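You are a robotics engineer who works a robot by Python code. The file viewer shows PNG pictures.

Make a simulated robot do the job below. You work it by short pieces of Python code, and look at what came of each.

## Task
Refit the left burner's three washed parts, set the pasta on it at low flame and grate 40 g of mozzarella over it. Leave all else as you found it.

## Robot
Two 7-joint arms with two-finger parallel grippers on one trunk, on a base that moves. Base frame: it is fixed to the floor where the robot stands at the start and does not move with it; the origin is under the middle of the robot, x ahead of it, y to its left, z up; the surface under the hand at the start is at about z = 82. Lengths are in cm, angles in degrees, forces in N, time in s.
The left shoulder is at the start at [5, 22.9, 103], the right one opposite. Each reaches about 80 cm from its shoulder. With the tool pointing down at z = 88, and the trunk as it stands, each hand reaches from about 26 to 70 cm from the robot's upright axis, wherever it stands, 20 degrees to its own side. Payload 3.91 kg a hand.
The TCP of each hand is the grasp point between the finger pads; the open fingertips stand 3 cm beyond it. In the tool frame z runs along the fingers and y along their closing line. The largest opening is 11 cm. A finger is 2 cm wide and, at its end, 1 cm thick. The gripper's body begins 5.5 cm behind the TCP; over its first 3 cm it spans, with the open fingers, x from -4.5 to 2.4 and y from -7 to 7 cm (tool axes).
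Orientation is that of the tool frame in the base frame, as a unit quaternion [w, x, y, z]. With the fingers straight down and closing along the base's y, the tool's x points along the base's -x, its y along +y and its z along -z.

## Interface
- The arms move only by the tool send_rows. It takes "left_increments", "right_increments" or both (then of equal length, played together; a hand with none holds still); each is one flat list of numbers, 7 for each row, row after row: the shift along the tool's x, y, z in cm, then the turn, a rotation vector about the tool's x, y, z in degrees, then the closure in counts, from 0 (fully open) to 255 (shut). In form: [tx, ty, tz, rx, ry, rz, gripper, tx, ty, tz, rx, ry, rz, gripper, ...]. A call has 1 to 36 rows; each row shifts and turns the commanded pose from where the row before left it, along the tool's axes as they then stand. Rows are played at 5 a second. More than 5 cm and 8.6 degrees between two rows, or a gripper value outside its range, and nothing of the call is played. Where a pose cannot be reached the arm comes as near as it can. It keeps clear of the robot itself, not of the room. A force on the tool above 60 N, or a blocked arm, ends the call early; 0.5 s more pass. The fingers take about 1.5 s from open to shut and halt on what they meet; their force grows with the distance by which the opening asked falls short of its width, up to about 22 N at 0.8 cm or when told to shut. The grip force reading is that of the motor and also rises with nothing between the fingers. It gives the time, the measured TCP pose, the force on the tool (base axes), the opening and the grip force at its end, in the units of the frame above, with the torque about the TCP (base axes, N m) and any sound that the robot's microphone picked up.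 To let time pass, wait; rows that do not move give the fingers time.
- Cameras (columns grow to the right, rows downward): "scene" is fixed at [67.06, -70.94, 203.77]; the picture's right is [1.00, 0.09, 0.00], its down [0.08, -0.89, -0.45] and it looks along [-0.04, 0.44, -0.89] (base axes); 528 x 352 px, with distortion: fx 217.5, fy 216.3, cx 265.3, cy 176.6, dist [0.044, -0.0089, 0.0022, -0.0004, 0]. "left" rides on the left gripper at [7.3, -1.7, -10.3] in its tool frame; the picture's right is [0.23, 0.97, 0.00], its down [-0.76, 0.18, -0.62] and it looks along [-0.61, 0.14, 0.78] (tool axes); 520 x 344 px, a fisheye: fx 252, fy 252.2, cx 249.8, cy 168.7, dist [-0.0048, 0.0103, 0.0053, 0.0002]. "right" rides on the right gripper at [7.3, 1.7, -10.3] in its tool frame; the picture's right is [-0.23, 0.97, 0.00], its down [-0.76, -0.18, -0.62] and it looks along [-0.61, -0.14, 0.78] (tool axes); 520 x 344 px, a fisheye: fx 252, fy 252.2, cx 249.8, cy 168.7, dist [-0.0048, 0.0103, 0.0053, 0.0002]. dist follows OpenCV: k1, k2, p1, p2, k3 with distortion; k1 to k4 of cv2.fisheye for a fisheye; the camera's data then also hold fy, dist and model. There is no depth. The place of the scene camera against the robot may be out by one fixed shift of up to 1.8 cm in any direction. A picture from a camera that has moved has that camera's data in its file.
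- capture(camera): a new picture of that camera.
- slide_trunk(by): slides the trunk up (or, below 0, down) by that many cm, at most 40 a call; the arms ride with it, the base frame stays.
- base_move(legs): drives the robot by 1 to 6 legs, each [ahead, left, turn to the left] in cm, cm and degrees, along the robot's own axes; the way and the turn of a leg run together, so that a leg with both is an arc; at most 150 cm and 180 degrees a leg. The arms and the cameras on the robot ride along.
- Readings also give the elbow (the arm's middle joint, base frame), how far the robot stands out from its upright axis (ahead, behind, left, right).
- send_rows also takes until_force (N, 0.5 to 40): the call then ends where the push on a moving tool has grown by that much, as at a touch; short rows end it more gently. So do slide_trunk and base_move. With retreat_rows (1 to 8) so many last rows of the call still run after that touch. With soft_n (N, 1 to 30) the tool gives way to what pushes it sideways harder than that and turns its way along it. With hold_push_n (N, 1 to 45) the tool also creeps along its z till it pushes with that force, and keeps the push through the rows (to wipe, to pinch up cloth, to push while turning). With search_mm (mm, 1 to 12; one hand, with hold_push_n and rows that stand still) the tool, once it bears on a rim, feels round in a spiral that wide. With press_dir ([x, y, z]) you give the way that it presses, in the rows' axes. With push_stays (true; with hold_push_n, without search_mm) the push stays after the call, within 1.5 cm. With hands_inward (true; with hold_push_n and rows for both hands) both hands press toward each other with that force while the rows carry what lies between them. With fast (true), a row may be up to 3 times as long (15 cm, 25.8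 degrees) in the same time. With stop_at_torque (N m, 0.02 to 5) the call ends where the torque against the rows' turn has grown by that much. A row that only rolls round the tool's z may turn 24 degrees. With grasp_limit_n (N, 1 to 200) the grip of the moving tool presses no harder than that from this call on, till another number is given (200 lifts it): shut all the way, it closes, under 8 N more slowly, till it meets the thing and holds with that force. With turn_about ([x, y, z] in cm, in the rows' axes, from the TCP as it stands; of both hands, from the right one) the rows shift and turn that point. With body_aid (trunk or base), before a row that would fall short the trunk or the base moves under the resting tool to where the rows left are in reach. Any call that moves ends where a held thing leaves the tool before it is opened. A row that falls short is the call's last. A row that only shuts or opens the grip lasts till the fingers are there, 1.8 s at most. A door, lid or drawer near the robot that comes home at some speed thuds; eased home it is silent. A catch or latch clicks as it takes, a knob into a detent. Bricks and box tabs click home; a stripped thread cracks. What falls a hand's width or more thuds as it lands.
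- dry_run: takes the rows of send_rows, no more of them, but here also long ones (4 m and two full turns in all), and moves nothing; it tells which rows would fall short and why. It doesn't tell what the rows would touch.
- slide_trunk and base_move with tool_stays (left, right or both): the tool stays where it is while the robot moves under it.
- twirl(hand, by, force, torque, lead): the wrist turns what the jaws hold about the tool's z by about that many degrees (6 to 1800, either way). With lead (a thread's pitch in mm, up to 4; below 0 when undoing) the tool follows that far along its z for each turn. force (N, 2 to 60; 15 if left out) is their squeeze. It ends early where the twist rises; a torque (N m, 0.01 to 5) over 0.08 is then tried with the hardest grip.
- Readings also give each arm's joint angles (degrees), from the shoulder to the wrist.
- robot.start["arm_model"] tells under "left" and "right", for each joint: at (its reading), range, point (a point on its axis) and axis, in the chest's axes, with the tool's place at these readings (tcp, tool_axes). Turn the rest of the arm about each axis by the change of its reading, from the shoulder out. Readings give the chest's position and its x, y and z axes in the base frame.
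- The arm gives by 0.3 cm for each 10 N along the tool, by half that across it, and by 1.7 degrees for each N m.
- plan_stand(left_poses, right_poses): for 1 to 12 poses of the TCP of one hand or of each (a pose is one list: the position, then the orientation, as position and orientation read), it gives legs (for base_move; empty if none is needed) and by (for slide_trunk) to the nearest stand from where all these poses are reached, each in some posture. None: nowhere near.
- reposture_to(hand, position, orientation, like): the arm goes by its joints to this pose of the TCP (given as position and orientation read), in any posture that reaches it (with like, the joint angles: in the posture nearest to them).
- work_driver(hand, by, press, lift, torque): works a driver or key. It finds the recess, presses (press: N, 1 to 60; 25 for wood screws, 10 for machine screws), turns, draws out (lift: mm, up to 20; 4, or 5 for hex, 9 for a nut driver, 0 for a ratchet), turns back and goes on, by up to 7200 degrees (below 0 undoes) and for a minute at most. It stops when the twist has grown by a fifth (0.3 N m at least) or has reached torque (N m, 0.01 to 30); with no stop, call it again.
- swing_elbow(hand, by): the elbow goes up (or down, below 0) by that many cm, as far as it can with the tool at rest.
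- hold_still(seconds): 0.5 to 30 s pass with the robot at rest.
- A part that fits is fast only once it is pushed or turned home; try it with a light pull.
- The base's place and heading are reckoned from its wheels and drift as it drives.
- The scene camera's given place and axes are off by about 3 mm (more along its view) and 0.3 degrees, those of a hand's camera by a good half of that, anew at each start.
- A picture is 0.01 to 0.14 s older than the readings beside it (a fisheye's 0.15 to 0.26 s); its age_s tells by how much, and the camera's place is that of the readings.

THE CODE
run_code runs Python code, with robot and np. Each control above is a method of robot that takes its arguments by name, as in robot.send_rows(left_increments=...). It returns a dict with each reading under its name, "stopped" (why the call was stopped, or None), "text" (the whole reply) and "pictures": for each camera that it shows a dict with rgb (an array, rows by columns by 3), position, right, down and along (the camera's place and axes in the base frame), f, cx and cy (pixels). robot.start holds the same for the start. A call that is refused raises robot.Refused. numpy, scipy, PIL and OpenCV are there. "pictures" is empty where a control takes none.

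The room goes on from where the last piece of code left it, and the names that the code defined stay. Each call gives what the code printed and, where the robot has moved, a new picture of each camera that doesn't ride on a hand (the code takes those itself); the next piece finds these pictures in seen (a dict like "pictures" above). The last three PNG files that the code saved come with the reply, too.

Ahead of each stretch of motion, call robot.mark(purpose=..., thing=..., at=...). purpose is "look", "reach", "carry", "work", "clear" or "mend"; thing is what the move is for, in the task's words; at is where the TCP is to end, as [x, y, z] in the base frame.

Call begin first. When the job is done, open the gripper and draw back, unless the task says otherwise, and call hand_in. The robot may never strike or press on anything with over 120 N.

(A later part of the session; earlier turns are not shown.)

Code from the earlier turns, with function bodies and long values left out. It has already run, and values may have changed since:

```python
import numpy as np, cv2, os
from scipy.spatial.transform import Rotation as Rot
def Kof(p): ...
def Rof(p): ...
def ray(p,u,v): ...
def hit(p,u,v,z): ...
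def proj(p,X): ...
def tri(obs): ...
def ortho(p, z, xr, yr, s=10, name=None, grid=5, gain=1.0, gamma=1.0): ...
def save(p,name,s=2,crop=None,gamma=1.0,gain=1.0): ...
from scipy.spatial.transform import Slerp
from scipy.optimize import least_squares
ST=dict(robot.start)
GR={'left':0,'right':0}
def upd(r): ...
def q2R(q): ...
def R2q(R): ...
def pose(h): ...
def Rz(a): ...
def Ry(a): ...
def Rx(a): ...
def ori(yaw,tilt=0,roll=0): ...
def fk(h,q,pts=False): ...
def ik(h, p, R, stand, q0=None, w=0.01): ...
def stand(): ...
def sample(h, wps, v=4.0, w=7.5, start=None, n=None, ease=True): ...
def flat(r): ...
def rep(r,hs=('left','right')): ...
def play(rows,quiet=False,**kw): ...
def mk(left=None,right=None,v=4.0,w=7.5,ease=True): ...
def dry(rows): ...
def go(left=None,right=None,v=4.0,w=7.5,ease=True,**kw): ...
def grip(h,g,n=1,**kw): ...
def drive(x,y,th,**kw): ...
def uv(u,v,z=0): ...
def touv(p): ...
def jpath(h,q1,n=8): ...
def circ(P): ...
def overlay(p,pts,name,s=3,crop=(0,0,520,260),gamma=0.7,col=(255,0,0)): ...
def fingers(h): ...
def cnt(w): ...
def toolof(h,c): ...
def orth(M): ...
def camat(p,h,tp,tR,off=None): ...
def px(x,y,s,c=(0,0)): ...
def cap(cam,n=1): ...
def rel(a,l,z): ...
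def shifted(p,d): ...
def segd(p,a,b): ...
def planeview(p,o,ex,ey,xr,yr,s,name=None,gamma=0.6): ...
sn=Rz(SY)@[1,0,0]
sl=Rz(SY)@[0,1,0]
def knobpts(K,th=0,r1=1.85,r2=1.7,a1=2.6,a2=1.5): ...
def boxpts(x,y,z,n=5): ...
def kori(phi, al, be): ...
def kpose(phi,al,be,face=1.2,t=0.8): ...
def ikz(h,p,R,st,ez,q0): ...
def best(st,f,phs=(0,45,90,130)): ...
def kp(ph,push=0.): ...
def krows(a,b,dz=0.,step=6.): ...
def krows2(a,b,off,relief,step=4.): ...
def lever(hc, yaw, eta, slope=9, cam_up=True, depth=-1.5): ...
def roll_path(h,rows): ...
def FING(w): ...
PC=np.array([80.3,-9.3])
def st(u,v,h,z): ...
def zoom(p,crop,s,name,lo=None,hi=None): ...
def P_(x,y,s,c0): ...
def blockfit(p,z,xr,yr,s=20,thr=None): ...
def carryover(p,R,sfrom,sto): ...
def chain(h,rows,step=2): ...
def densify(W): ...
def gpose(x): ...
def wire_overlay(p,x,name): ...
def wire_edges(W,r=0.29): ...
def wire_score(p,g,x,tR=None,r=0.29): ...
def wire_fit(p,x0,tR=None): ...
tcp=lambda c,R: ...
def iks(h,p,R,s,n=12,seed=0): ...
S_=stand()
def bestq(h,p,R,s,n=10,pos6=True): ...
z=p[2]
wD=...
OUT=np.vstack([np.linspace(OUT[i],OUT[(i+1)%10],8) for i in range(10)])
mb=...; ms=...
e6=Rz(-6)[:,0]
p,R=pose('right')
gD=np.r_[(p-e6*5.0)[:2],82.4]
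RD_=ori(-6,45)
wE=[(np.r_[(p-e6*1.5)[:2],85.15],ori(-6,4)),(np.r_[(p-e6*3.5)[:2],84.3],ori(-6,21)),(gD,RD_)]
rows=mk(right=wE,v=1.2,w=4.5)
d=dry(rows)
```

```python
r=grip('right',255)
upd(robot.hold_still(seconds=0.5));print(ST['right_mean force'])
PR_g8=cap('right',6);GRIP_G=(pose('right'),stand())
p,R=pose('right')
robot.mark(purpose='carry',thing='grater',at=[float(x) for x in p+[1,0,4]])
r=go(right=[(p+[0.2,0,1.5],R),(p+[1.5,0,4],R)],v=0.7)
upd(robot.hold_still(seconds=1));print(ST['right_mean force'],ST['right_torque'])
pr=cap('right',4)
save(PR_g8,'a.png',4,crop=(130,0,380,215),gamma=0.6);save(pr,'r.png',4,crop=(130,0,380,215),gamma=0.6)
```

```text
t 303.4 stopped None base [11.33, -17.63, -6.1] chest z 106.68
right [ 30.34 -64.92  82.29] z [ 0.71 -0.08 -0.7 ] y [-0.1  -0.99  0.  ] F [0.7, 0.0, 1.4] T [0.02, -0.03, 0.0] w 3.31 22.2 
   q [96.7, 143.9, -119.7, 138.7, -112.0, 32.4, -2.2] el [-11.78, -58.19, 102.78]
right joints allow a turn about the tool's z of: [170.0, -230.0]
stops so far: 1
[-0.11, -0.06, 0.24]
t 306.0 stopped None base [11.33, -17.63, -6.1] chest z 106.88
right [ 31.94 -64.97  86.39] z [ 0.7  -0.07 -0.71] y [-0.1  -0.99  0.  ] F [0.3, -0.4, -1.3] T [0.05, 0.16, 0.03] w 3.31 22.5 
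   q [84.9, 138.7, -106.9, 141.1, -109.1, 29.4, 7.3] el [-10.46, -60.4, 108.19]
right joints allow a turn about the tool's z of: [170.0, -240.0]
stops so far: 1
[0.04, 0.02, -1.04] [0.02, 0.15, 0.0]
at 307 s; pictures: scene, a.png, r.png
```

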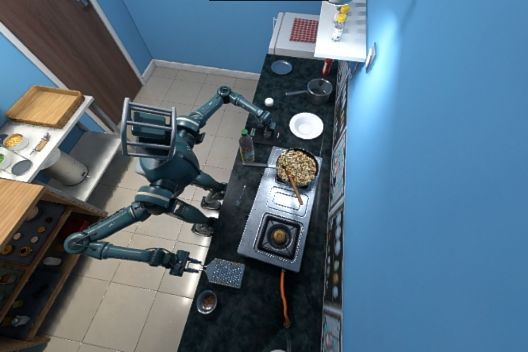

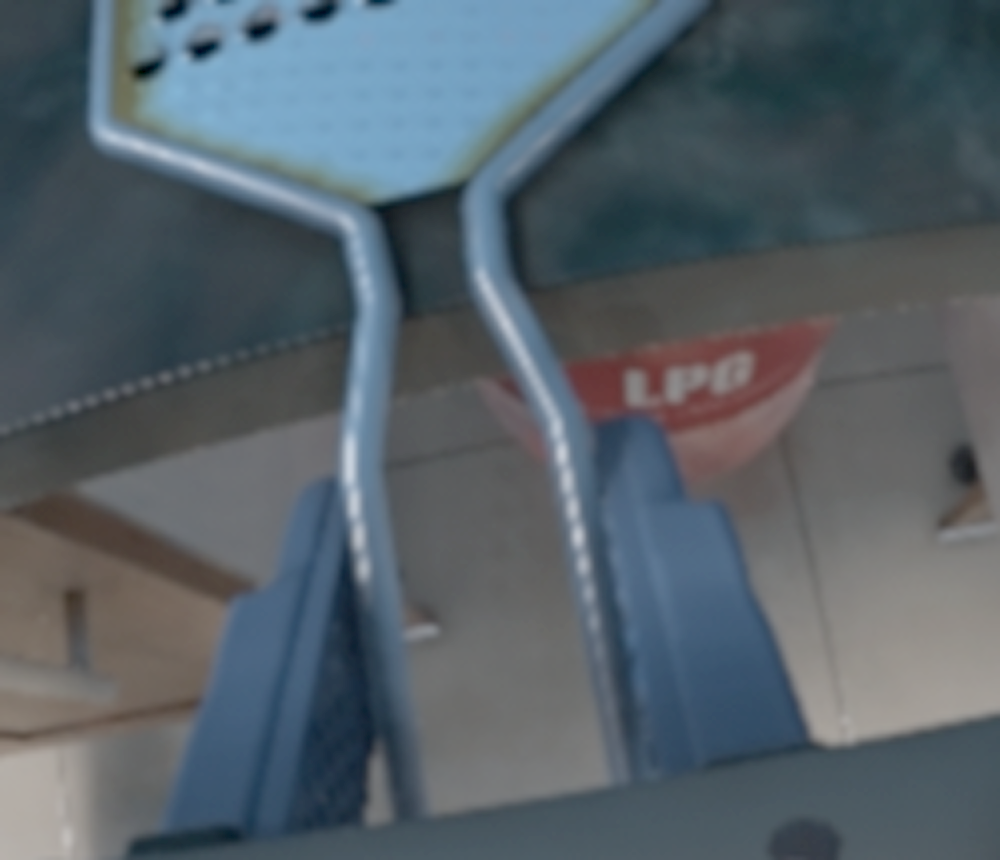

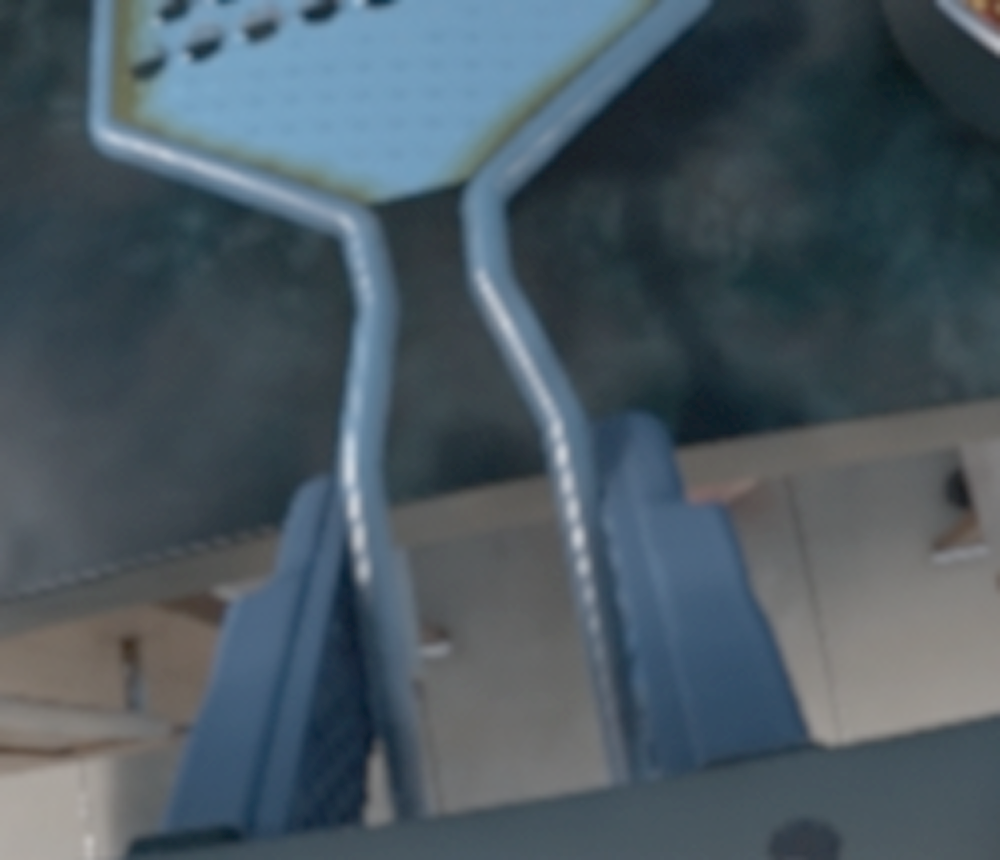

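```python
(pg0,Rg0),_=GRIP_G
j1=hit(PR_g8,*P_(355,222,4,(130,0)),82.35);j2=hit(PR_g8,*P_(487,190,4,(130,0)),82.35)
k1=hit(PR_g8,*P_(402,800,4,(130,0)),82.35);k2=hit(PR_g8,*P_(630,770,4,(130,0)),82.35)
print(j1,j2,k1,k2);J=(j1+j2)/2;K=(k1+k2)/2;gy=np.degrees(np.arctan2(*(J-K)[1::-1]));print(gy,Rz(gy).T@(J-pg0))
RG0=Rz(-6.0);OG0=J-RG0[:,0]*9.4
GT=(Rg0.T@(OG0-pg0),Rg0.T@RG0)       # grater frame in the right tool frame
def grater(tR=None):
    t,R=tR or pose('right');return t+R@GT[0],R@GT[1]
def hand_for(Og,Rgr):
    R=Rgr@GT[1].T;return Og-R@GT[0],R
def gr_by_foot(foot,yaw,inc):
    Rgr=Rz(yaw)@Ry(inc);return np.array(foot,float)-Rgr[:,0]*28.0,Rgr
n_t=np.array([-np.cos(np.radians(15)),0,np.sin(np.radians(15))]);b_t=np.array([-n_t[2],0,n_t[0]]);c_t=6.8*n_t-1.85*b_t
def left_on(s,h,G=None,lat=0):
    Og,Rgr=G or grater();R=Rgr@ori(-90,75);return Og+Rgr@np.array([s,lat,h])-R@c_t,R
HY,HI=35,15
footT=np.r_[PC+Rz(HY)[:2,0]*11.6,98.25]
Ghov=gr_by_foot(footT+[0,0,2.5],HY,HI);pH,RH=hand_for(*Ghov);print(pH,RH[:,2],(RH@GT[1])[:,0])
wR=[(np.array([37,-63,97.]),ori(-4,45)),(np.array([50,-45,108.]),ori(12,43)),(np.array([64,-24,109.]),ori(29,37)),(pH,RH)]
pLh,RLh=left_on(17,7,Ghov,lat=11);print(pLh,RLh[:,2])
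p,R=pose('left');sL=Slerp([0,1],Rot.from_matrix(np.array([R,RLh])))
wL=[(p+[0,0,5],sL(0.04).as_matrix(),255),(np.array([65,18,105.]),sL(0.45).as_matrix()),(pLh,RLh)]
GRl=GR['left'];GR['left']=255
rows=mk(left=wL,right=wR,v=2.6,w=6);GR['left']=GRl
d=dry(rows);chain('left',rows,4);chain('right',rows,4)
for p_,R_,w in roll_path('right',rows['right'])[::3]:
    Og,Rgr=grater((p_,R_));print((Og+Rgr[:,0]*28).round(0),end=' ')
```

```text
[ 36.44 -64.62  82.35] [ 36.25 -66.56  82.35] [ 28.37 -63.28  82.35] [ 27.98 -66.1   82.35]
-6.292642928549838 [6.12 0.07 0.08]
[ 70.25 -16.39 107.07] [ 0.42  0.29 -0.86] [ 0.79  0.55 -0.26]
[ 76.65   3.83 116.93] [ 0.5  -0.83 -0.25]
30 rows: every row is in reach
left [61.18 21.82 88.17] [  92.   70.  -93.   97. -103.   94.  -68.] 0.0 0.0 [ 34.  32. 107.]
left [61.25 21.75 94.13] [ 97.  71. -88.  94. -95.  99. -68.] 0.0 0.0 [ 33.  32. 108.]
left [62.34 20.69 99.12] [100.  70. -83.  86. -83. 100. -66.] 0.0 0.0 [ 34.  32. 109.]
left [ 64.2   18.83 103.4 ] [102.  68. -79.  77. -73.  99. -60.] 0.0 0.0 [ 35.  31. 110.]
left [ 66.3   16.56 107.28] [102.  66. -76.  72. -64.  94. -53.] 0.0 0.0 [ 36.  30. 110.]
left [ 69.11  13.23 110.87] [100.  63. -73.  68. -56.  86. -45.] 0.0 0.0 [ 37.  30. 110.]
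left [ 72.58   8.95 114.1 ] [ 98.  59. -70.  68. -51.  73. -37.] 0.0 0.0 [ 38.  28. 110.]
left [ 76.28   4.3  116.7 ] [ 95.  55. -68.  68. -48.  57. -30.] 0.0 0.0 [ 40.  27. 109.]
left [ 76.65   3.83 116.93] [ 95.  54. -68.  68. -48.  56. -30.] 0.0 0.0 [ 41.  26. 109.]
right [ 32.2  -65.01  87.33] [  85.  138. -104.  141. -107.   31.    7.] 0.0 0.0 [-10. -61. 108.]
right [ 36.27 -63.4   95.95] [ 85. 130. -81. 142. -94.  47.  15.] 0.0 0.0 [ -7. -64. 109.]
right [ 41.32 -58.51 102.21] [ 86. 112. -64. 140. -89.  62.  25.] 0.0 0.0 [  1. -69. 108.]
right [ 46.82 -49.91 106.85] [ 90.  84. -56. 136. -92.  80.  40.] 0.0 0.0 [ 15. -72. 108.]
right [ 52.37 -41.48 108.3 ] [ 94.  60. -60. 127. -98.  86.  45.] 0.0 0.0 [ 28. -69. 109.]
right [ 57.95 -32.8  108.81] [  96.   41.  -65.  113. -102.   87.   44.] 0.0 0.0 [ 36. -62. 110.]
right [ 63.8  -24.27 109.  ] [  98.   23.  -68.   93. -103.   84.   35.] 0.0 0.0 [ 41. -54. 112.]
right [ 69.67 -17.05 107.3 ] [  99.    4.  -71.   64. -101.   83.   20.] 0.0 0.0 [ 44. -44. 113.]
right [ 70.25 -16.39 107.07] [ 100.    2.  -71.   60. -101.   82.   18.] 0.0 0.0 [ 44. -43. 113.]
[ 57. -67.  87.] [ 60. -66.  94.] [ 63. -62.  99.] [ 67. -55. 103.] [ 71. -46. 106.] [ 75. -38. 107.] [ 79. -29. 107.] [ 82. -21. 106.] [ 85. -12. 106.] [ 89.  -5. 102.]
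at 307 s; pictures: scene
```

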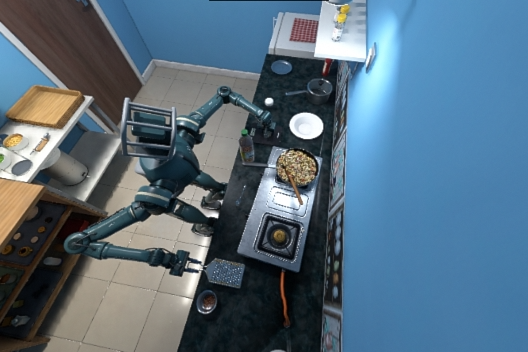

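```python
robot.mark(purpose='reach',thing='mozzarella',at=[float(x) for x in pose('left')[0]])
r=grip('left',255)
robot.mark(purpose='carry',thing='grater and mozzarella',at=[float(x) for x in pH])
r=go(left=wL,right=wR,v=2.6,w=6)
upd(robot.hold_still(seconds=0.7))
pl=cap('left',4);pr=cap('right',4);ps=cap('scene',6)
save(pl,'l.png',2,gamma=0.8);save(pr,'r.png',2,gamma=0.8)
ortho(ps,98,(60,100),(-36,12),s=20,name='a.png',grid=2,gamma=0.8);
```

```text
t 308.1 stopped None base [11.33, -17.63, -6.1] chest z 106.88
left [61.18 21.83 87.52] z [ 0.05  0.25 -0.97] y [-0.98  0.18 -0.  ] F [0.1, -0.6, 0.1] T [-0.01, 0.01, 0.0] w 5.11 21.7 
   q [91.4, 70.0, -93.6, 96.9, -103.6, 93.4, -67.4] el [34.1, 31.62, 107.18]
left joints allow a turn about the tool's z of: [100.0, -240.0]
stops so far: 1
t 314.6 stopped None base [11.33, -17.63, -6.1] chest z 106.43
left [ 76.55   3.81 116.7 ] z [ 0.5  -0.83 -0.25] y [-0.79 -0.56  0.26] F [0.3, -0.6, -1.9] T [0.05, 0.02, -0.04] w 5.11 21.7 
   q [94.7, 53.7, -67.2, 67.5, -48.8, 56.2, -29.5] el [40.83, 26.2, 108.78]
right [ 70.04 -16.23 107.05] z [ 0.41  0.29 -0.86] y [ 0.58 -0.81  0.  ] F [0.3, -0.7, -2.0] T [-0.09, 0.08, -0.02] w 3.31 22.1 
   q [98.2, 1.5, -67.8, 60.9, -103.4, 84.5, 17.2] el [44.4, -43.17, 111.62]
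left joints allow a turn about the tool's z of: [150.0, -230.0]
right joints allow a turn about the tool's z of: [160.0, -190.0]
stops so far: 1
at 315 s; pictures: scene, l.png, r.png, a.png
```

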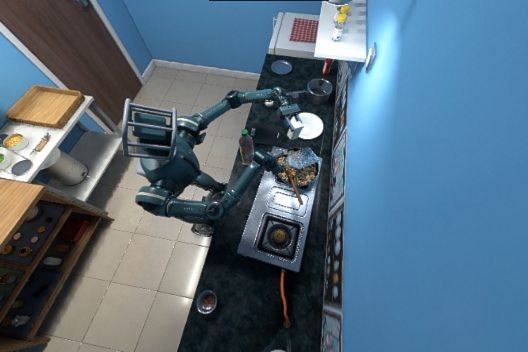

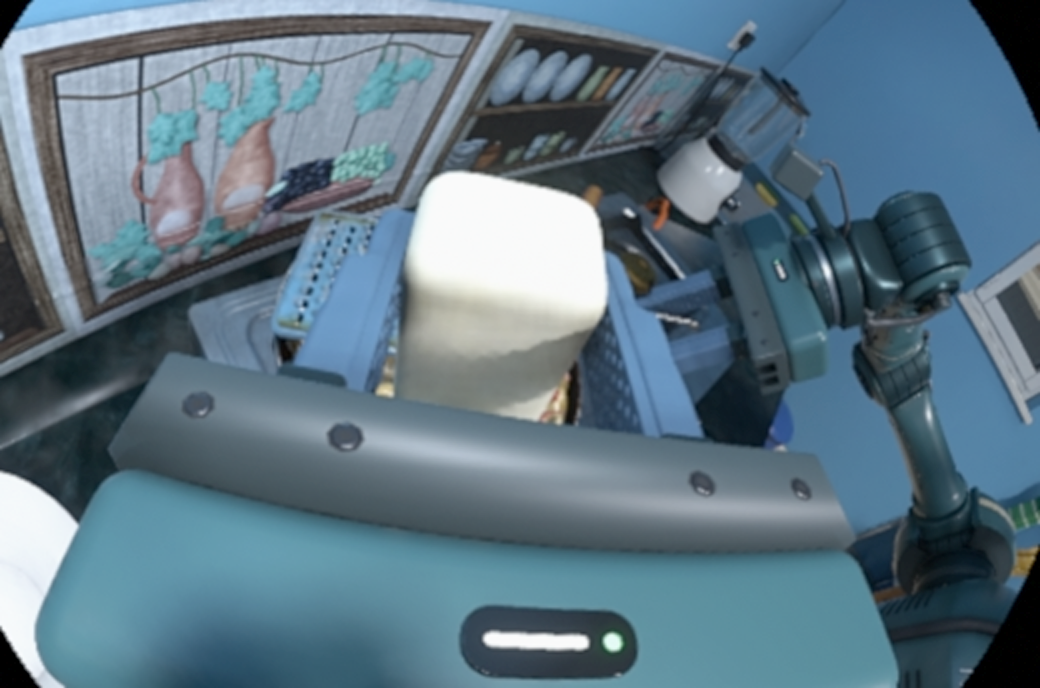

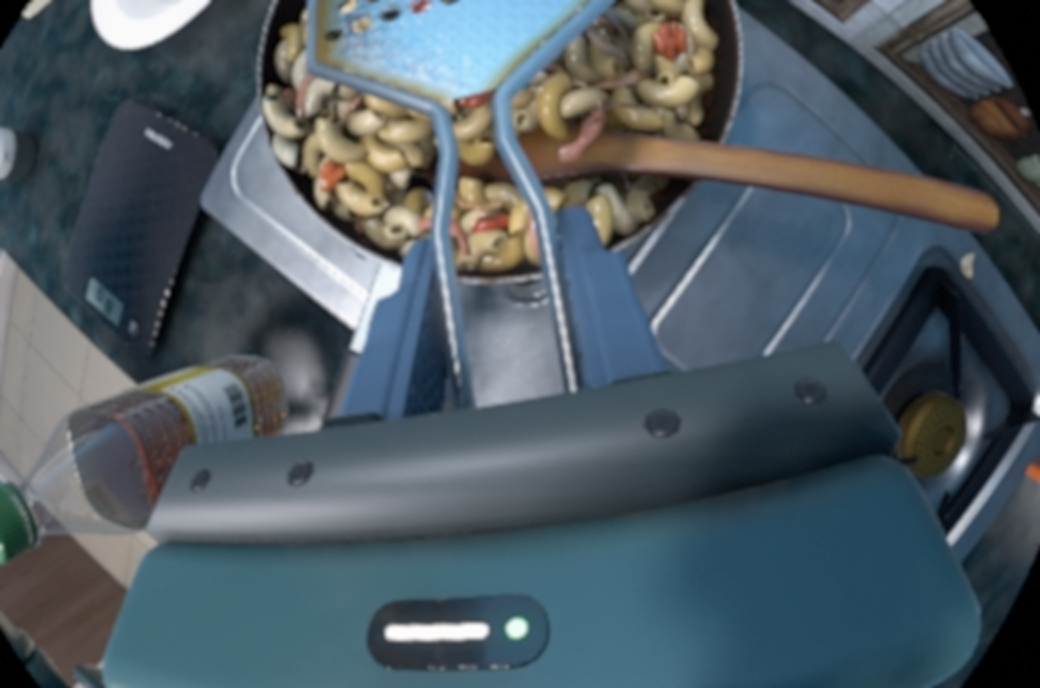

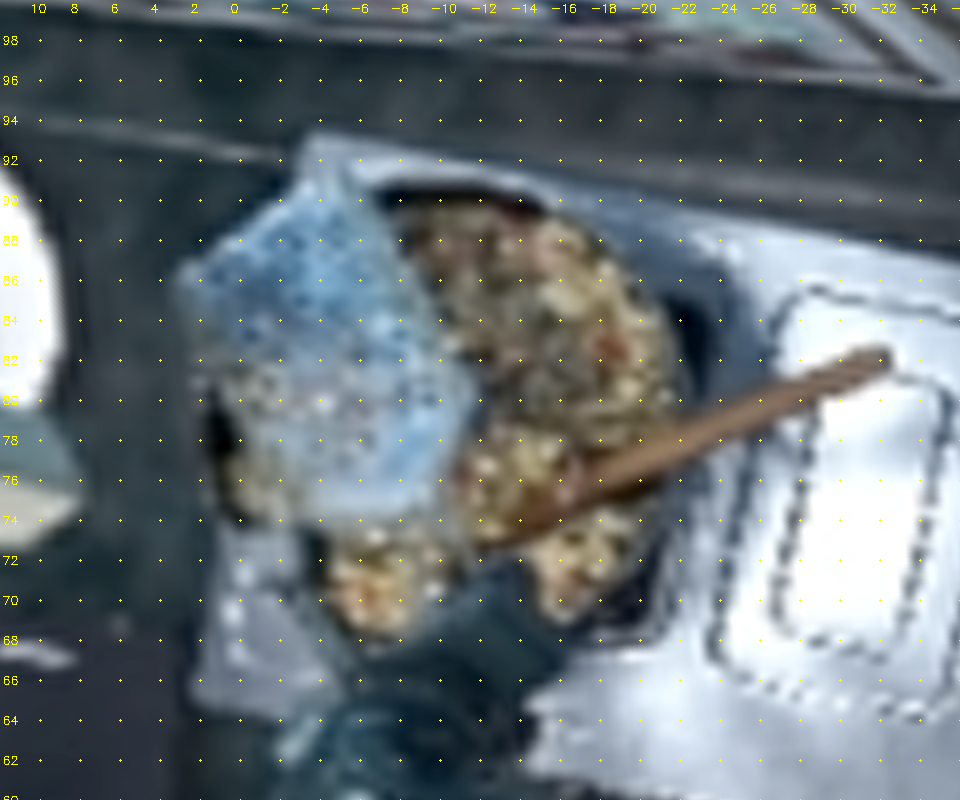

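```python
PR_h,PL_h=pr,pl
rp=[(259,75),(265,35),(275,140),(310,207),(370,250),(480,281),(520,281),(640,237),(725,150),(742,75),(738,30)]
P=np.array([hit(pr,*P_(x,y,2,(0,0)),97.9) for x,y in rp])
s=least_squares(lambda c:np.linalg.norm(P[:,:2]-c[:2],axis=1)-c[2],[80,-9,11.8]);print(s.x,s.fun.round(2))
ring=lambda c,r,z:np.array([[c[0]+r*np.cos(t),c[1]+r*np.sin(t),z] for t in np.linspace(0,2*np.pi,90)])
Og,Rgr=grater();GO=np.array([[12.6,5.1],[28,5.1],[28,-5.1],[12.6,-5.1],[9.4,-0.9],[9.4,0.9],[12.6,5.1]]);GO=np.vstack([np.linspace(GO[i],GO[i+1],12) for i in range(6)]);GO=np.c_[GO,np.zeros(len(GO))]
overlay(pr,np.vstack([ring(s.x,s.x[2],97.9),GO@Rgr.T+Og]),'a.png',s=3,crop=(100,0,420,170))
overlay(pl,np.vstack([ring(s.x,s.x[2],97.9),GO@Rgr.T+Og]),'b.png',s=5,crop=(110,80,370,230))
```

```text
[80.4  -9.81 11.8 ] [ 0.14  0.08 -0.21  0.01 -0.11  0.01  0.08  0.    0.17 -0.03 -0.15]
at 315 s; pictures: a.png, b.png
```

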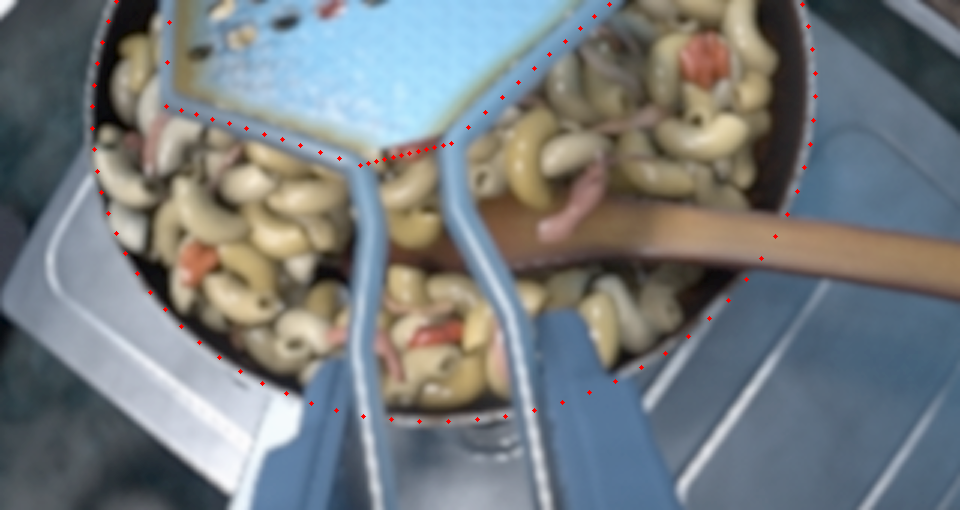

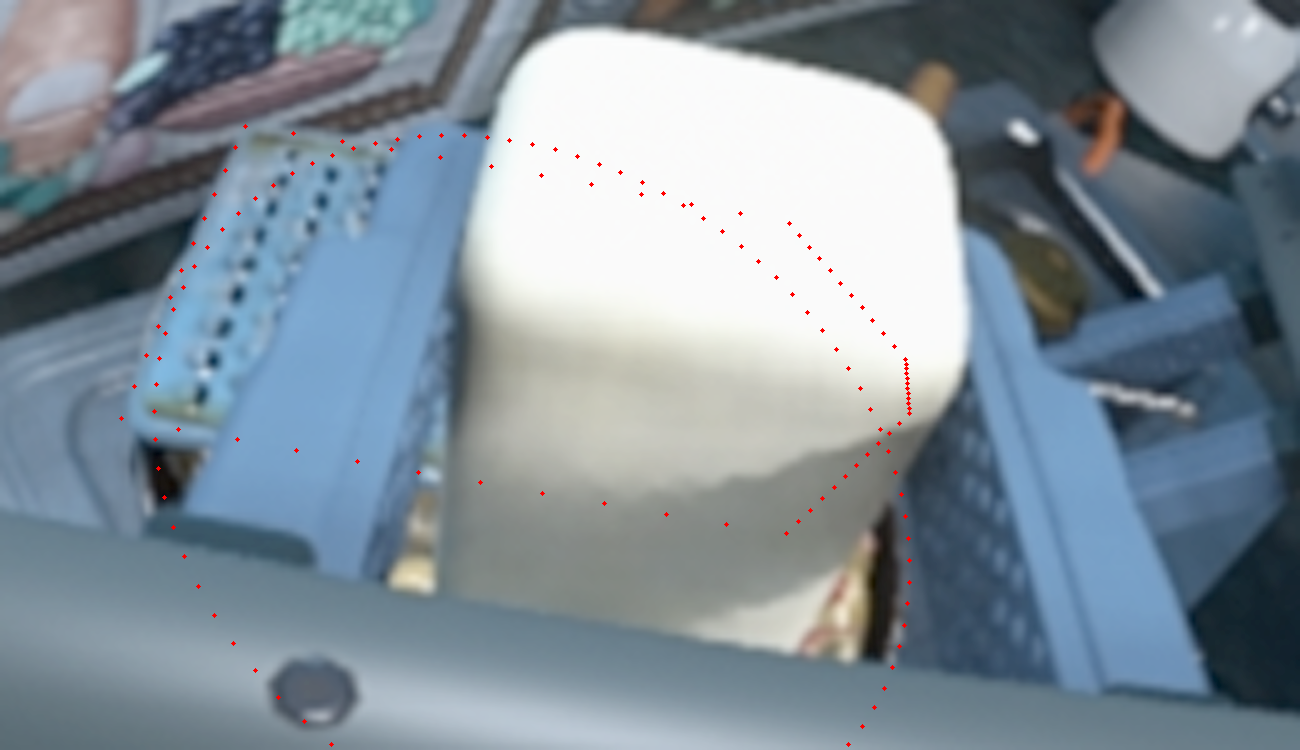

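```python
PC=np.array([80.4,-9.75])
footT=np.r_[PC+Rz(HY)[:2,0]*11.75,98.0]
Gset=gr_by_foot(footT,HY,HI);pSet,RSet=hand_for(*Gset)
pL1,RL1=left_on(16.8,5.5,Gset,lat=3);pL2,RL2=left_on(16.8,2.0,Gset)
rows=mk(left=[(pL1,RL1),(pL2,RL2)],right=[(pSet+[0,0,1.0],RSet),(pSet,RSet)],v=1.4,w=4);d=dry(rows)
if 'every row is in reach' in d['text']:
    robot.mark(purpose='carry',thing='grater and mozzarella',at=[float(x) for x in pSet])
    r=play(rows)
    upd(robot.hold_still(seconds=1));print(ST['right_mean force'],ST['right_torque'],ST['left_mean force'])
    pl=cap('left',4);pr=cap('right',4);ps=cap('scene',6)
    Og,Rgr=grater();print(Og+Rgr[:,0]*28)
    overlay(pr,np.vstack([ring(PC,11.8,97.9),GO@Rgr.T+Og]),'a.png',s=3,crop=(100,0,420,170))
    overlay(pl,np.vstack([ring(PC,11.8,97.9),GO@Rgr.T+Og]),'b.png',s=3,crop=(60,40,460,240))
    save(ps,'s.png',8,crop=(245,115,335,205),gamma=0.8)
```

```text
12 rows: every row is in reach
t 318.6 stopped None base [11.33, -17.63, -6.1] chest z 106.9
left [ 81.91  -6.55 109.66] z [ 0.5  -0.83 -0.25] y [-0.79 -0.55  0.26] F [0.0, -0.8, -1.4] T [0.05, 0.0, 0.01] w 5.11 22.0 
   q [88.2, 39.4, -70.1, 61.0, -51.6, 44.8, -33.0] el [45.45, 20.11, 107.04]
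right [ 70.53 -16.68 104.42] z [ 0.42  0.29 -0.86] y [ 0.57 -0.82  0.  ] F [0.5, 0.0, -0.2] T [-0.11, 0.11, -0.02] w 3.31 21.5 
   q [95.1, 2.8, -69.5, 63.2, -105.0, 82.1, 18.3] el [44.53, -44.02, 110.33]
left joints allow a turn about the tool's z of: [140.0, -250.0]
right joints allow a turn about the tool's z of: [160.0, -190.0]
stops so far: 1
[0.17, -0.04, -1.26] [-0.08, 0.13, 0.03] [0.05, -0.01, -2.09]
[90.11 -2.93 98.09]
at 320 s; pictures: scene, a.png, b.png, s.png
```

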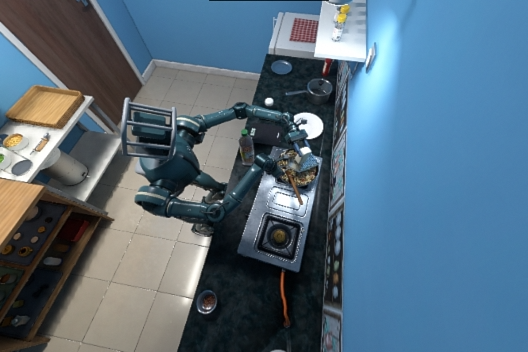

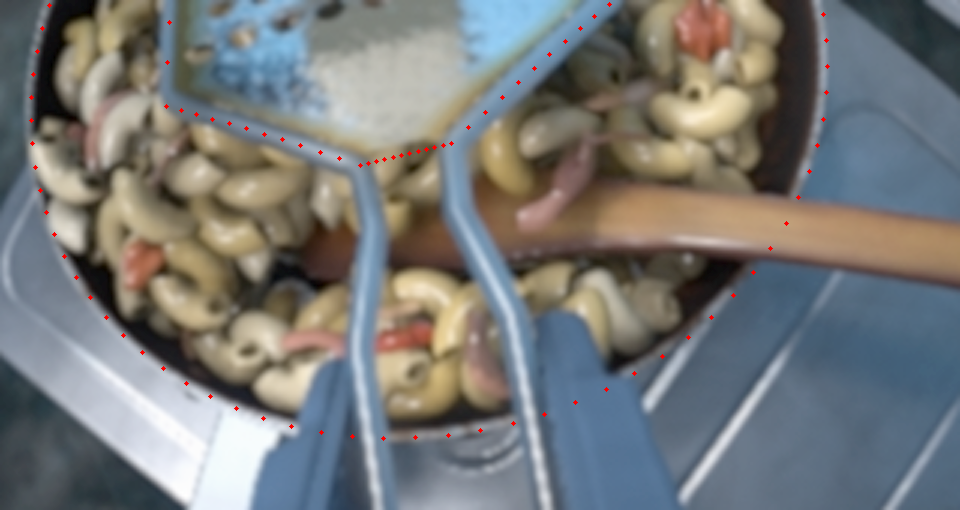

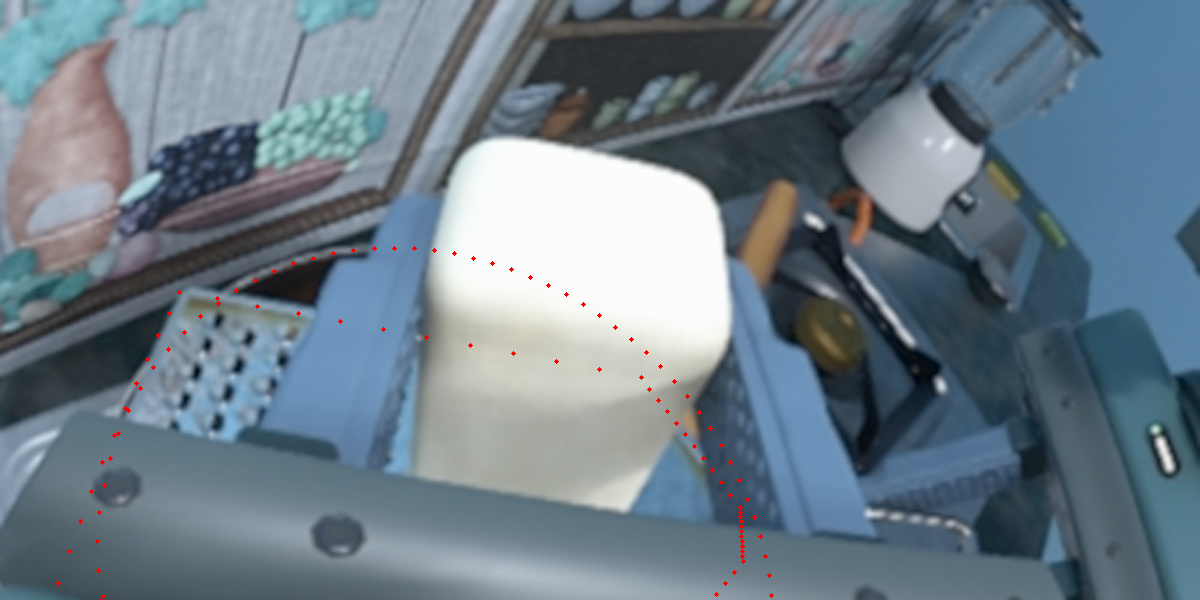

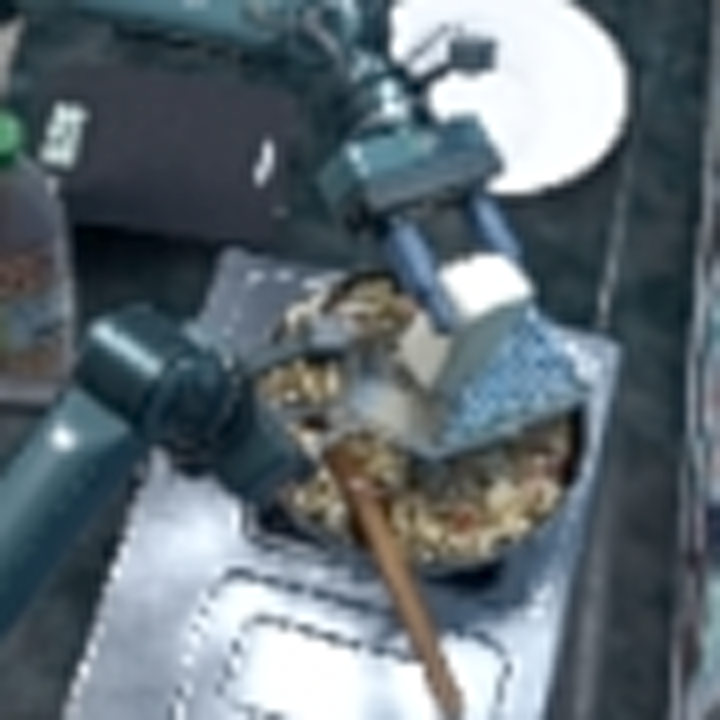

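```python
Gn=grater();pL3,RL3=left_on(16.8,-1.2,Gn)
robot.mark(purpose='work',thing='mozzarella on the grater',at=[float(x) for x in left_on(16.8,0,Gn)[0]])
r=go(left=[(pL3,RL3)],v=0.25,ease=False,until_force=5)
upd(robot.hold_still(seconds=1))
def gstate(tag=''):
    Og,Rgr=grater();t,R=pose('left');c=Rgr.T@(t+R@c_t-Og)
    FL=Rgr.T@(np.array(ST['left_mean force'])+[0,0,2.0]);FR=Rgr.T@(np.array(ST['right_mean force'])+[0,0,1.05])
    print(tag,'t',ST['time'],'cut face (s,lat,h)',c.round(2),'FL',FL.round(1),'FR',FR.round(1),'TR',(Rgr.T@ST['right_torque']).round(2),'TL',(Rgr.T@ST['left_torque']).round(2),'w',ST['left_grip_width'],ST['right_grip_width'],'foot',(Og+Rgr[:,0]*28).round(2))
    return c
gstate()
pl=cap('left',4);pr=cap('right',4);PL_c0,PR_c0=pl,pr;G_c0=grater()
Og,Rgr=grater()
overlay(pr,np.vstack([ring(PC,11.8,97.9),GO@Rgr.T+Og]),'a.png',s=3,crop=(100,0,420,170))
overlay(pl,np.vstack([ring(PC,11.8,97.9),GO@Rgr.T+Og]),'b.png',s=3,crop=(60,40,460,240))
```

```text
t 322.2 stopped stopped in row 10 (left hand): the force on the tool changed by as much as was asked; the commanded pose now lies on the row's line, as far along as the tool got base [11.33, -17.63, -6.1] chest z 106.9
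left [ 81.57  -6.64 107.8 ] z [ 0.5  -0.83 -0.25] y [-0.79 -0.55  0.26] F [-0.7, 0.4, 0.6] T [0.04, -0.04, 0.0] w 5.11 22.4 
   q [85.5, 40.6, -69.7, 63.5, -51.6, 42.6, -34.2] el [45.36, 20.78, 105.93]
left joints allow a turn about the tool's z of: [140.0, -250.0]
stops so far: 1
stopped in row 10 (left hand): the force on the tool changed by as much as was asked; the commanded pose now lies on the row's line, as far along as the tool got
 t 323.2 cut face (s,lat,h) [16.78 -0.03  0.21] FL [-0.1 -0.2  1.9] FR [-0.5 -0.2 -0. ] TR [ 0.05 -0.01  0.  ] TL [-0.05 -0.04  0.01] w 5.11 3.31 foot [90.06 -3.   98.19]
at 323 s; pictures: scene, a.png, b.png
```

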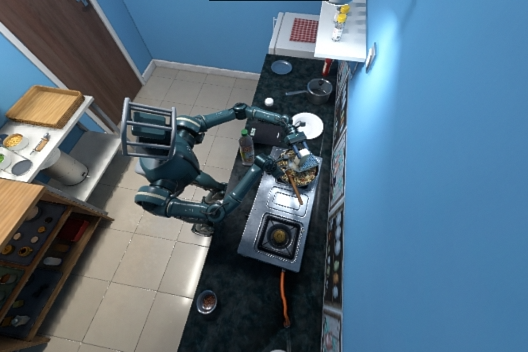

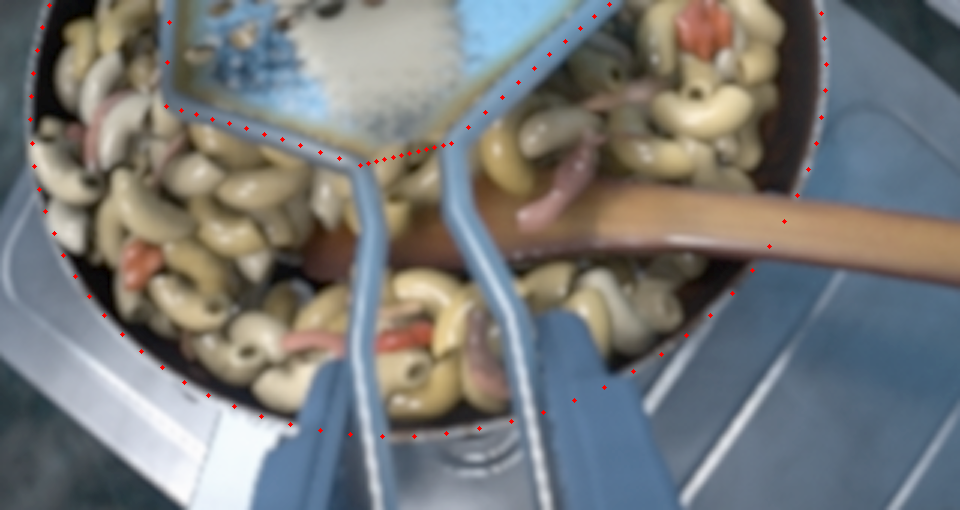

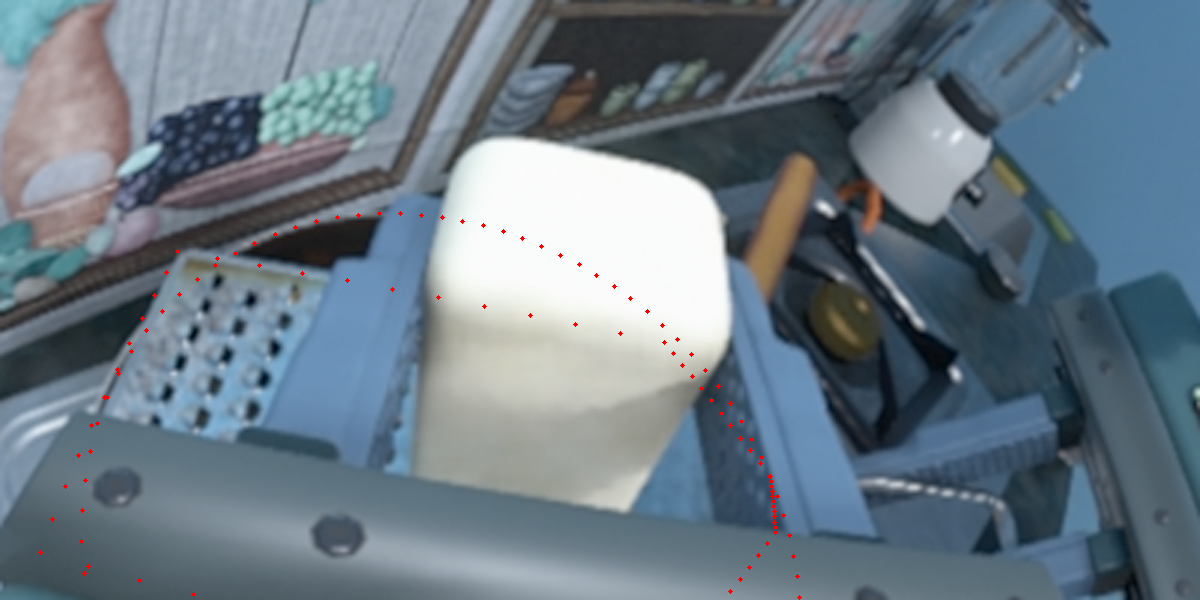

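```python
def stroke_rows(L,n,prof=None):
    k=np.array(prof or ([0.6]+[1.0]*(n-2)+[0.6]));k=k/k.sum()*L
    return [[0,-x,0,0,0,0,255] for x in k]
still=[[0,0,0,0,0,0,255]]
r=play({'left':np.array(still*3+stroke_rows(4.6,5),float)},hold_push_n=6,press_dir=[float(x) for x in n_t])
upd(robot.hold_still(seconds=0.6));gstate()
pl=cap('left',4);pr=cap('right',4);ps=cap('scene',6)
Og,Rgr=grater()
overlay(pr,np.vstack([ring(PC,11.8,97.9),GO@Rgr.T+Og]),'a.png',s=3,crop=(100,0,420,170))
overlay(pl,np.vstack([ring(PC,11.8,97.9),GO@Rgr.T+Og]),'b.png',s=3,crop=(60,40,460,240))
save(ps,'s.png',8,crop=(245,115,335,205),gamma=0.8)
```

```text
t 325.2 stopped None base [11.33, -17.63, -6.1] chest z 106.96
left [ 85.07  -4.12 106.63] z [ 0.5  -0.83 -0.25] y [-0.79 -0.55  0.26] F [0.6, 0.3, 5.0] T [0.06, -0.05, -0.01] w 5.11 21.8 
   q [85.1, 34.3, -65.9, 46.6, -48.4, 50.8, -45.0] el [46.82, 17.79, 105.43]
left joints allow a turn about the tool's z of: [130.0, -240.0]
stops so far: 1
 t 325.8 cut face (s,lat,h) [21.26  0.02  0.17] FL [-1.8  0.5  6.5] FR [ 0.5 -0.  -0.6] TR [ 0.05 -0.02 -0.02] TL [ 0.06 -0.07  0.04] w 5.11 3.31 foot [90.05 -2.99 98.19]
at 326 s; pictures: scene, a.png, b.png, s.png
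```

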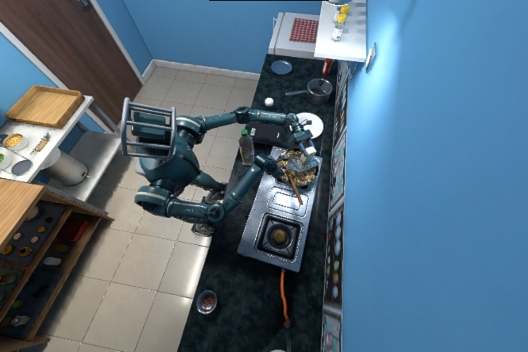

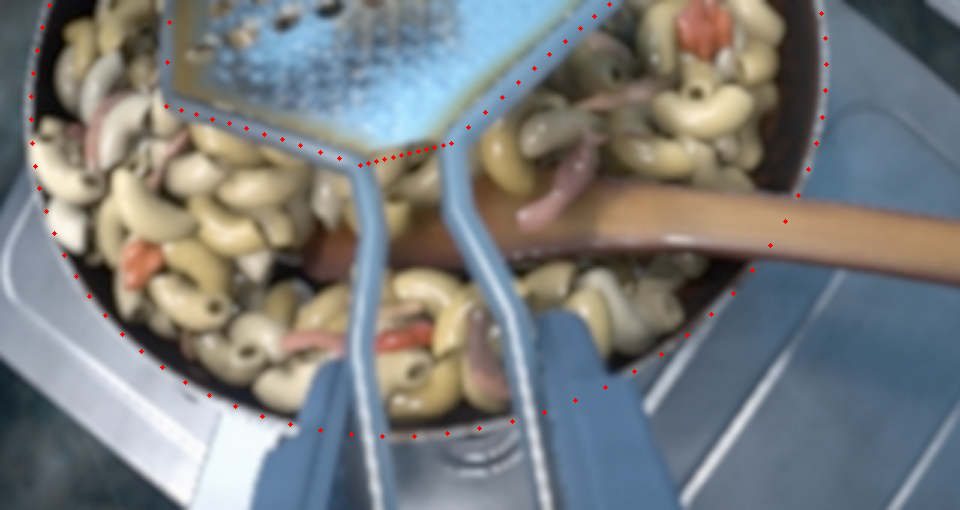

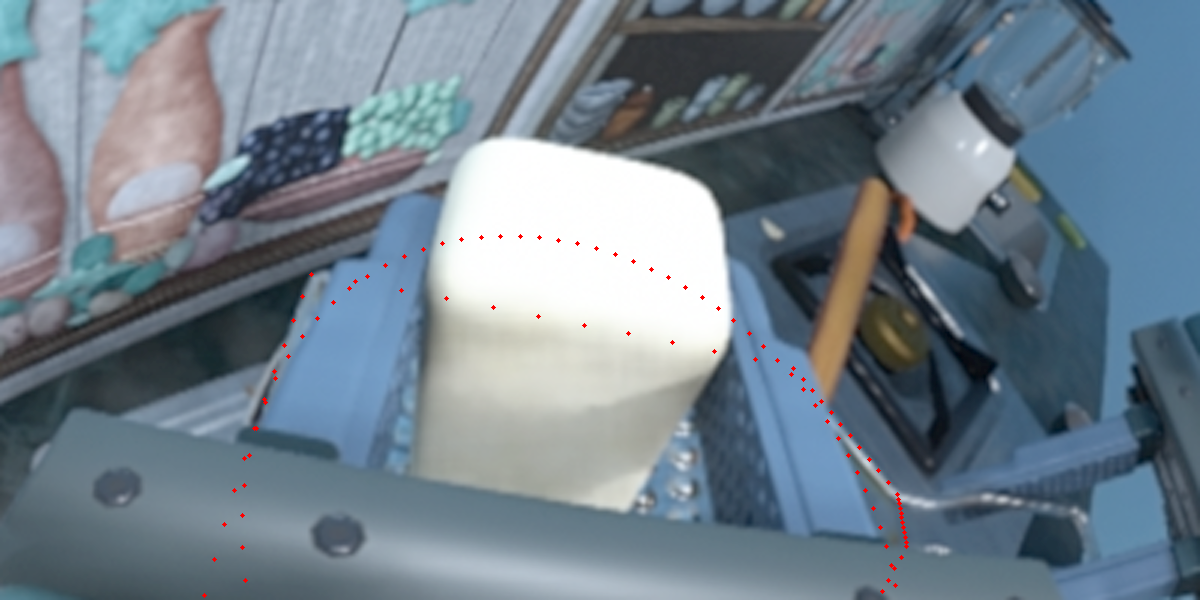

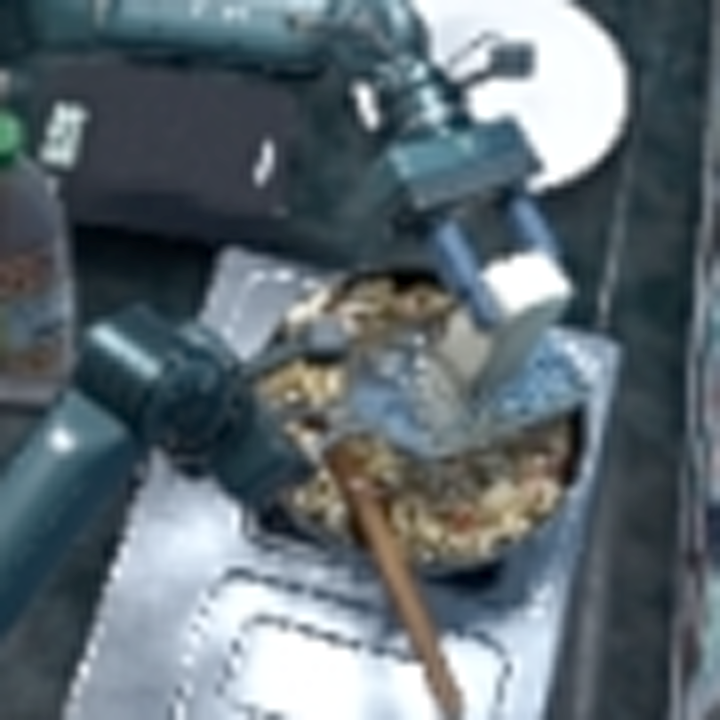

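```python
LOG=[]
def rub(n,N,L=5.0,prof=(0.8,1.2,1.2,0.8)):
    rows=[]
    for i in range(n): rows+=stroke_rows(-L,0,list(prof))+stroke_rows(L,0,list(prof))
    k=2*len(prof);per=(36//k)*k;r=None
    for i in range(0,len(rows),per):
        r=play({'left':np.array(rows[i:i+per],float)},hold_push_n=N,press_dir=[float(x) for x in n_t],quiet=True)
        if r['stopped']: print(r['stopped']);break
    known=('time','left_','right_','trunk travel','robot x','chest ','stands out','left joints','right joints','stops so far')
    print([l for l in r['text'].split('\n') if not l.startswith(known)])
    upd(robot.hold_still(seconds=0.5));c=gstate();LOG.append((n,N,L,c[2]));return r
def looks():
    global pl,pr,ps
    pl=cap('left',4);pr=cap('right',4);ps=cap('scene',6)
    Og,Rgr=grater()
    overlay(pr,np.vstack([ring(PC,11.8,97.9),GO@Rgr.T+Og]),'a.png',s=3,crop=(100,0,420,170))
    overlay(pl,np.vstack([ring(PC,11.8,97.9),GO@Rgr.T+Og]),'b.png',s=3,crop=(60,40,460,240))
    save(ps,'s.png',8,crop=(245,115,335,205),gamma=0.8)
r=rub(4,8);looks()
```

```text
[]
 t 333.1 cut face (s,lat,h) [21.28  0.01  0.26] FL [-2.2 -0.   9.1] FR [ 0.5 -1.  -1.4] TR [ 0.04  0.04 -0.05] TL [ 0.05 -0.04 -0.02] w 5.11 3.31 foot [90.01 -2.99 98.17]
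at 333 s; pictures: scene, a.png, b.png, s.png
```

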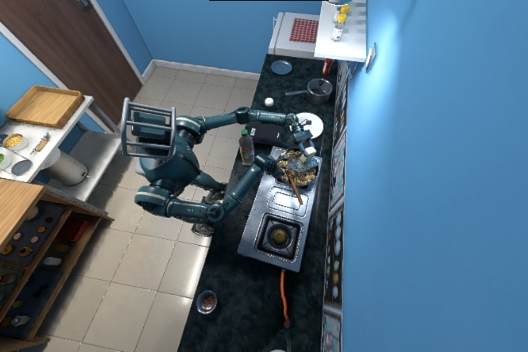

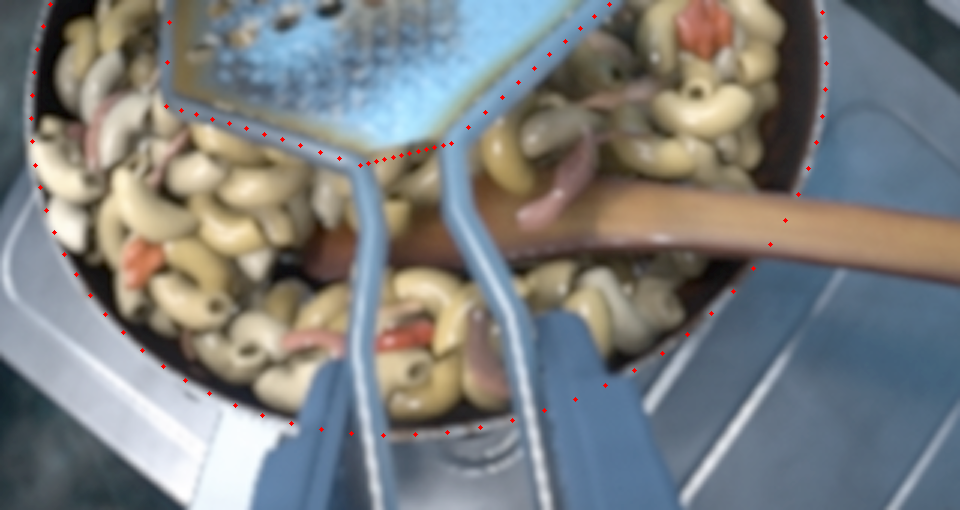

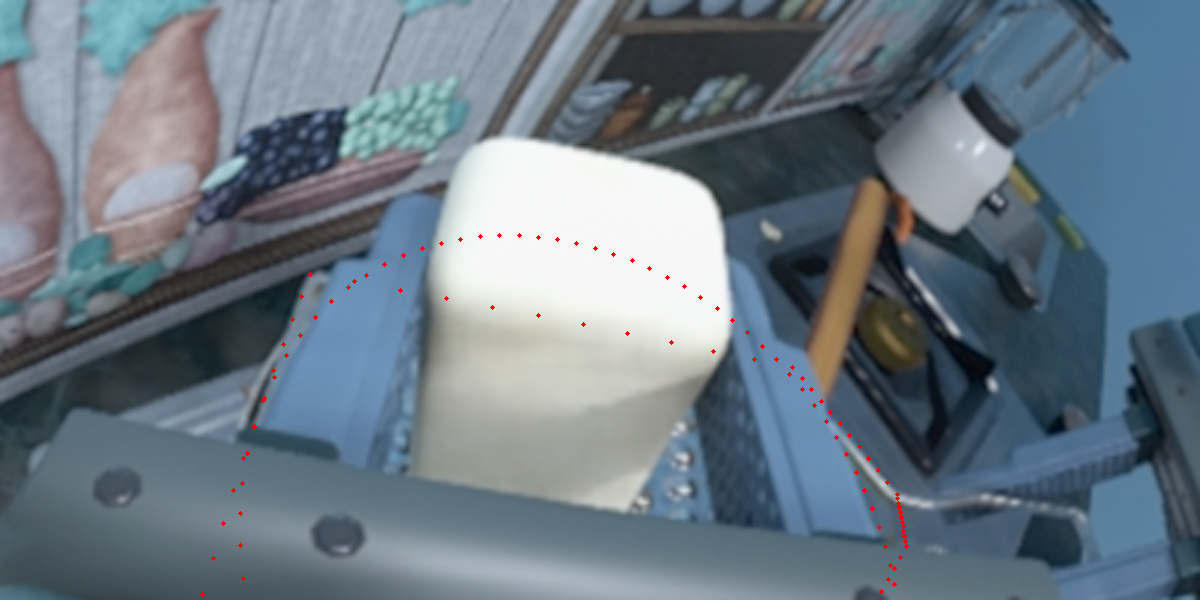

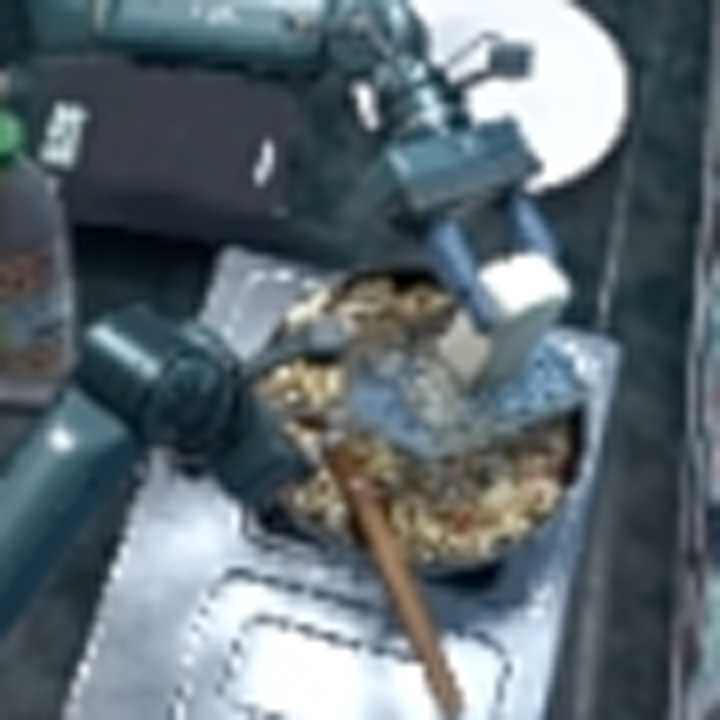

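```python
PL_c1,PR_c1,PS_c1=pl,pr,ps
r=rub(8,13);looks()
```

```text
[]
 t 347.2 cut face (s,lat,h) [21.    0.17  0.24] FL [-3.8  0.4 12.8] FR [ 0.9 -0.4 -2.6] TR [0.05 0.15 0.01] TL [ 0.09  0.04 -0.01] w 5.11 3.31 foot [90.11 -3.04 98.11]
at 347 s; pictures: scene, a.png, b.png, s.png
```

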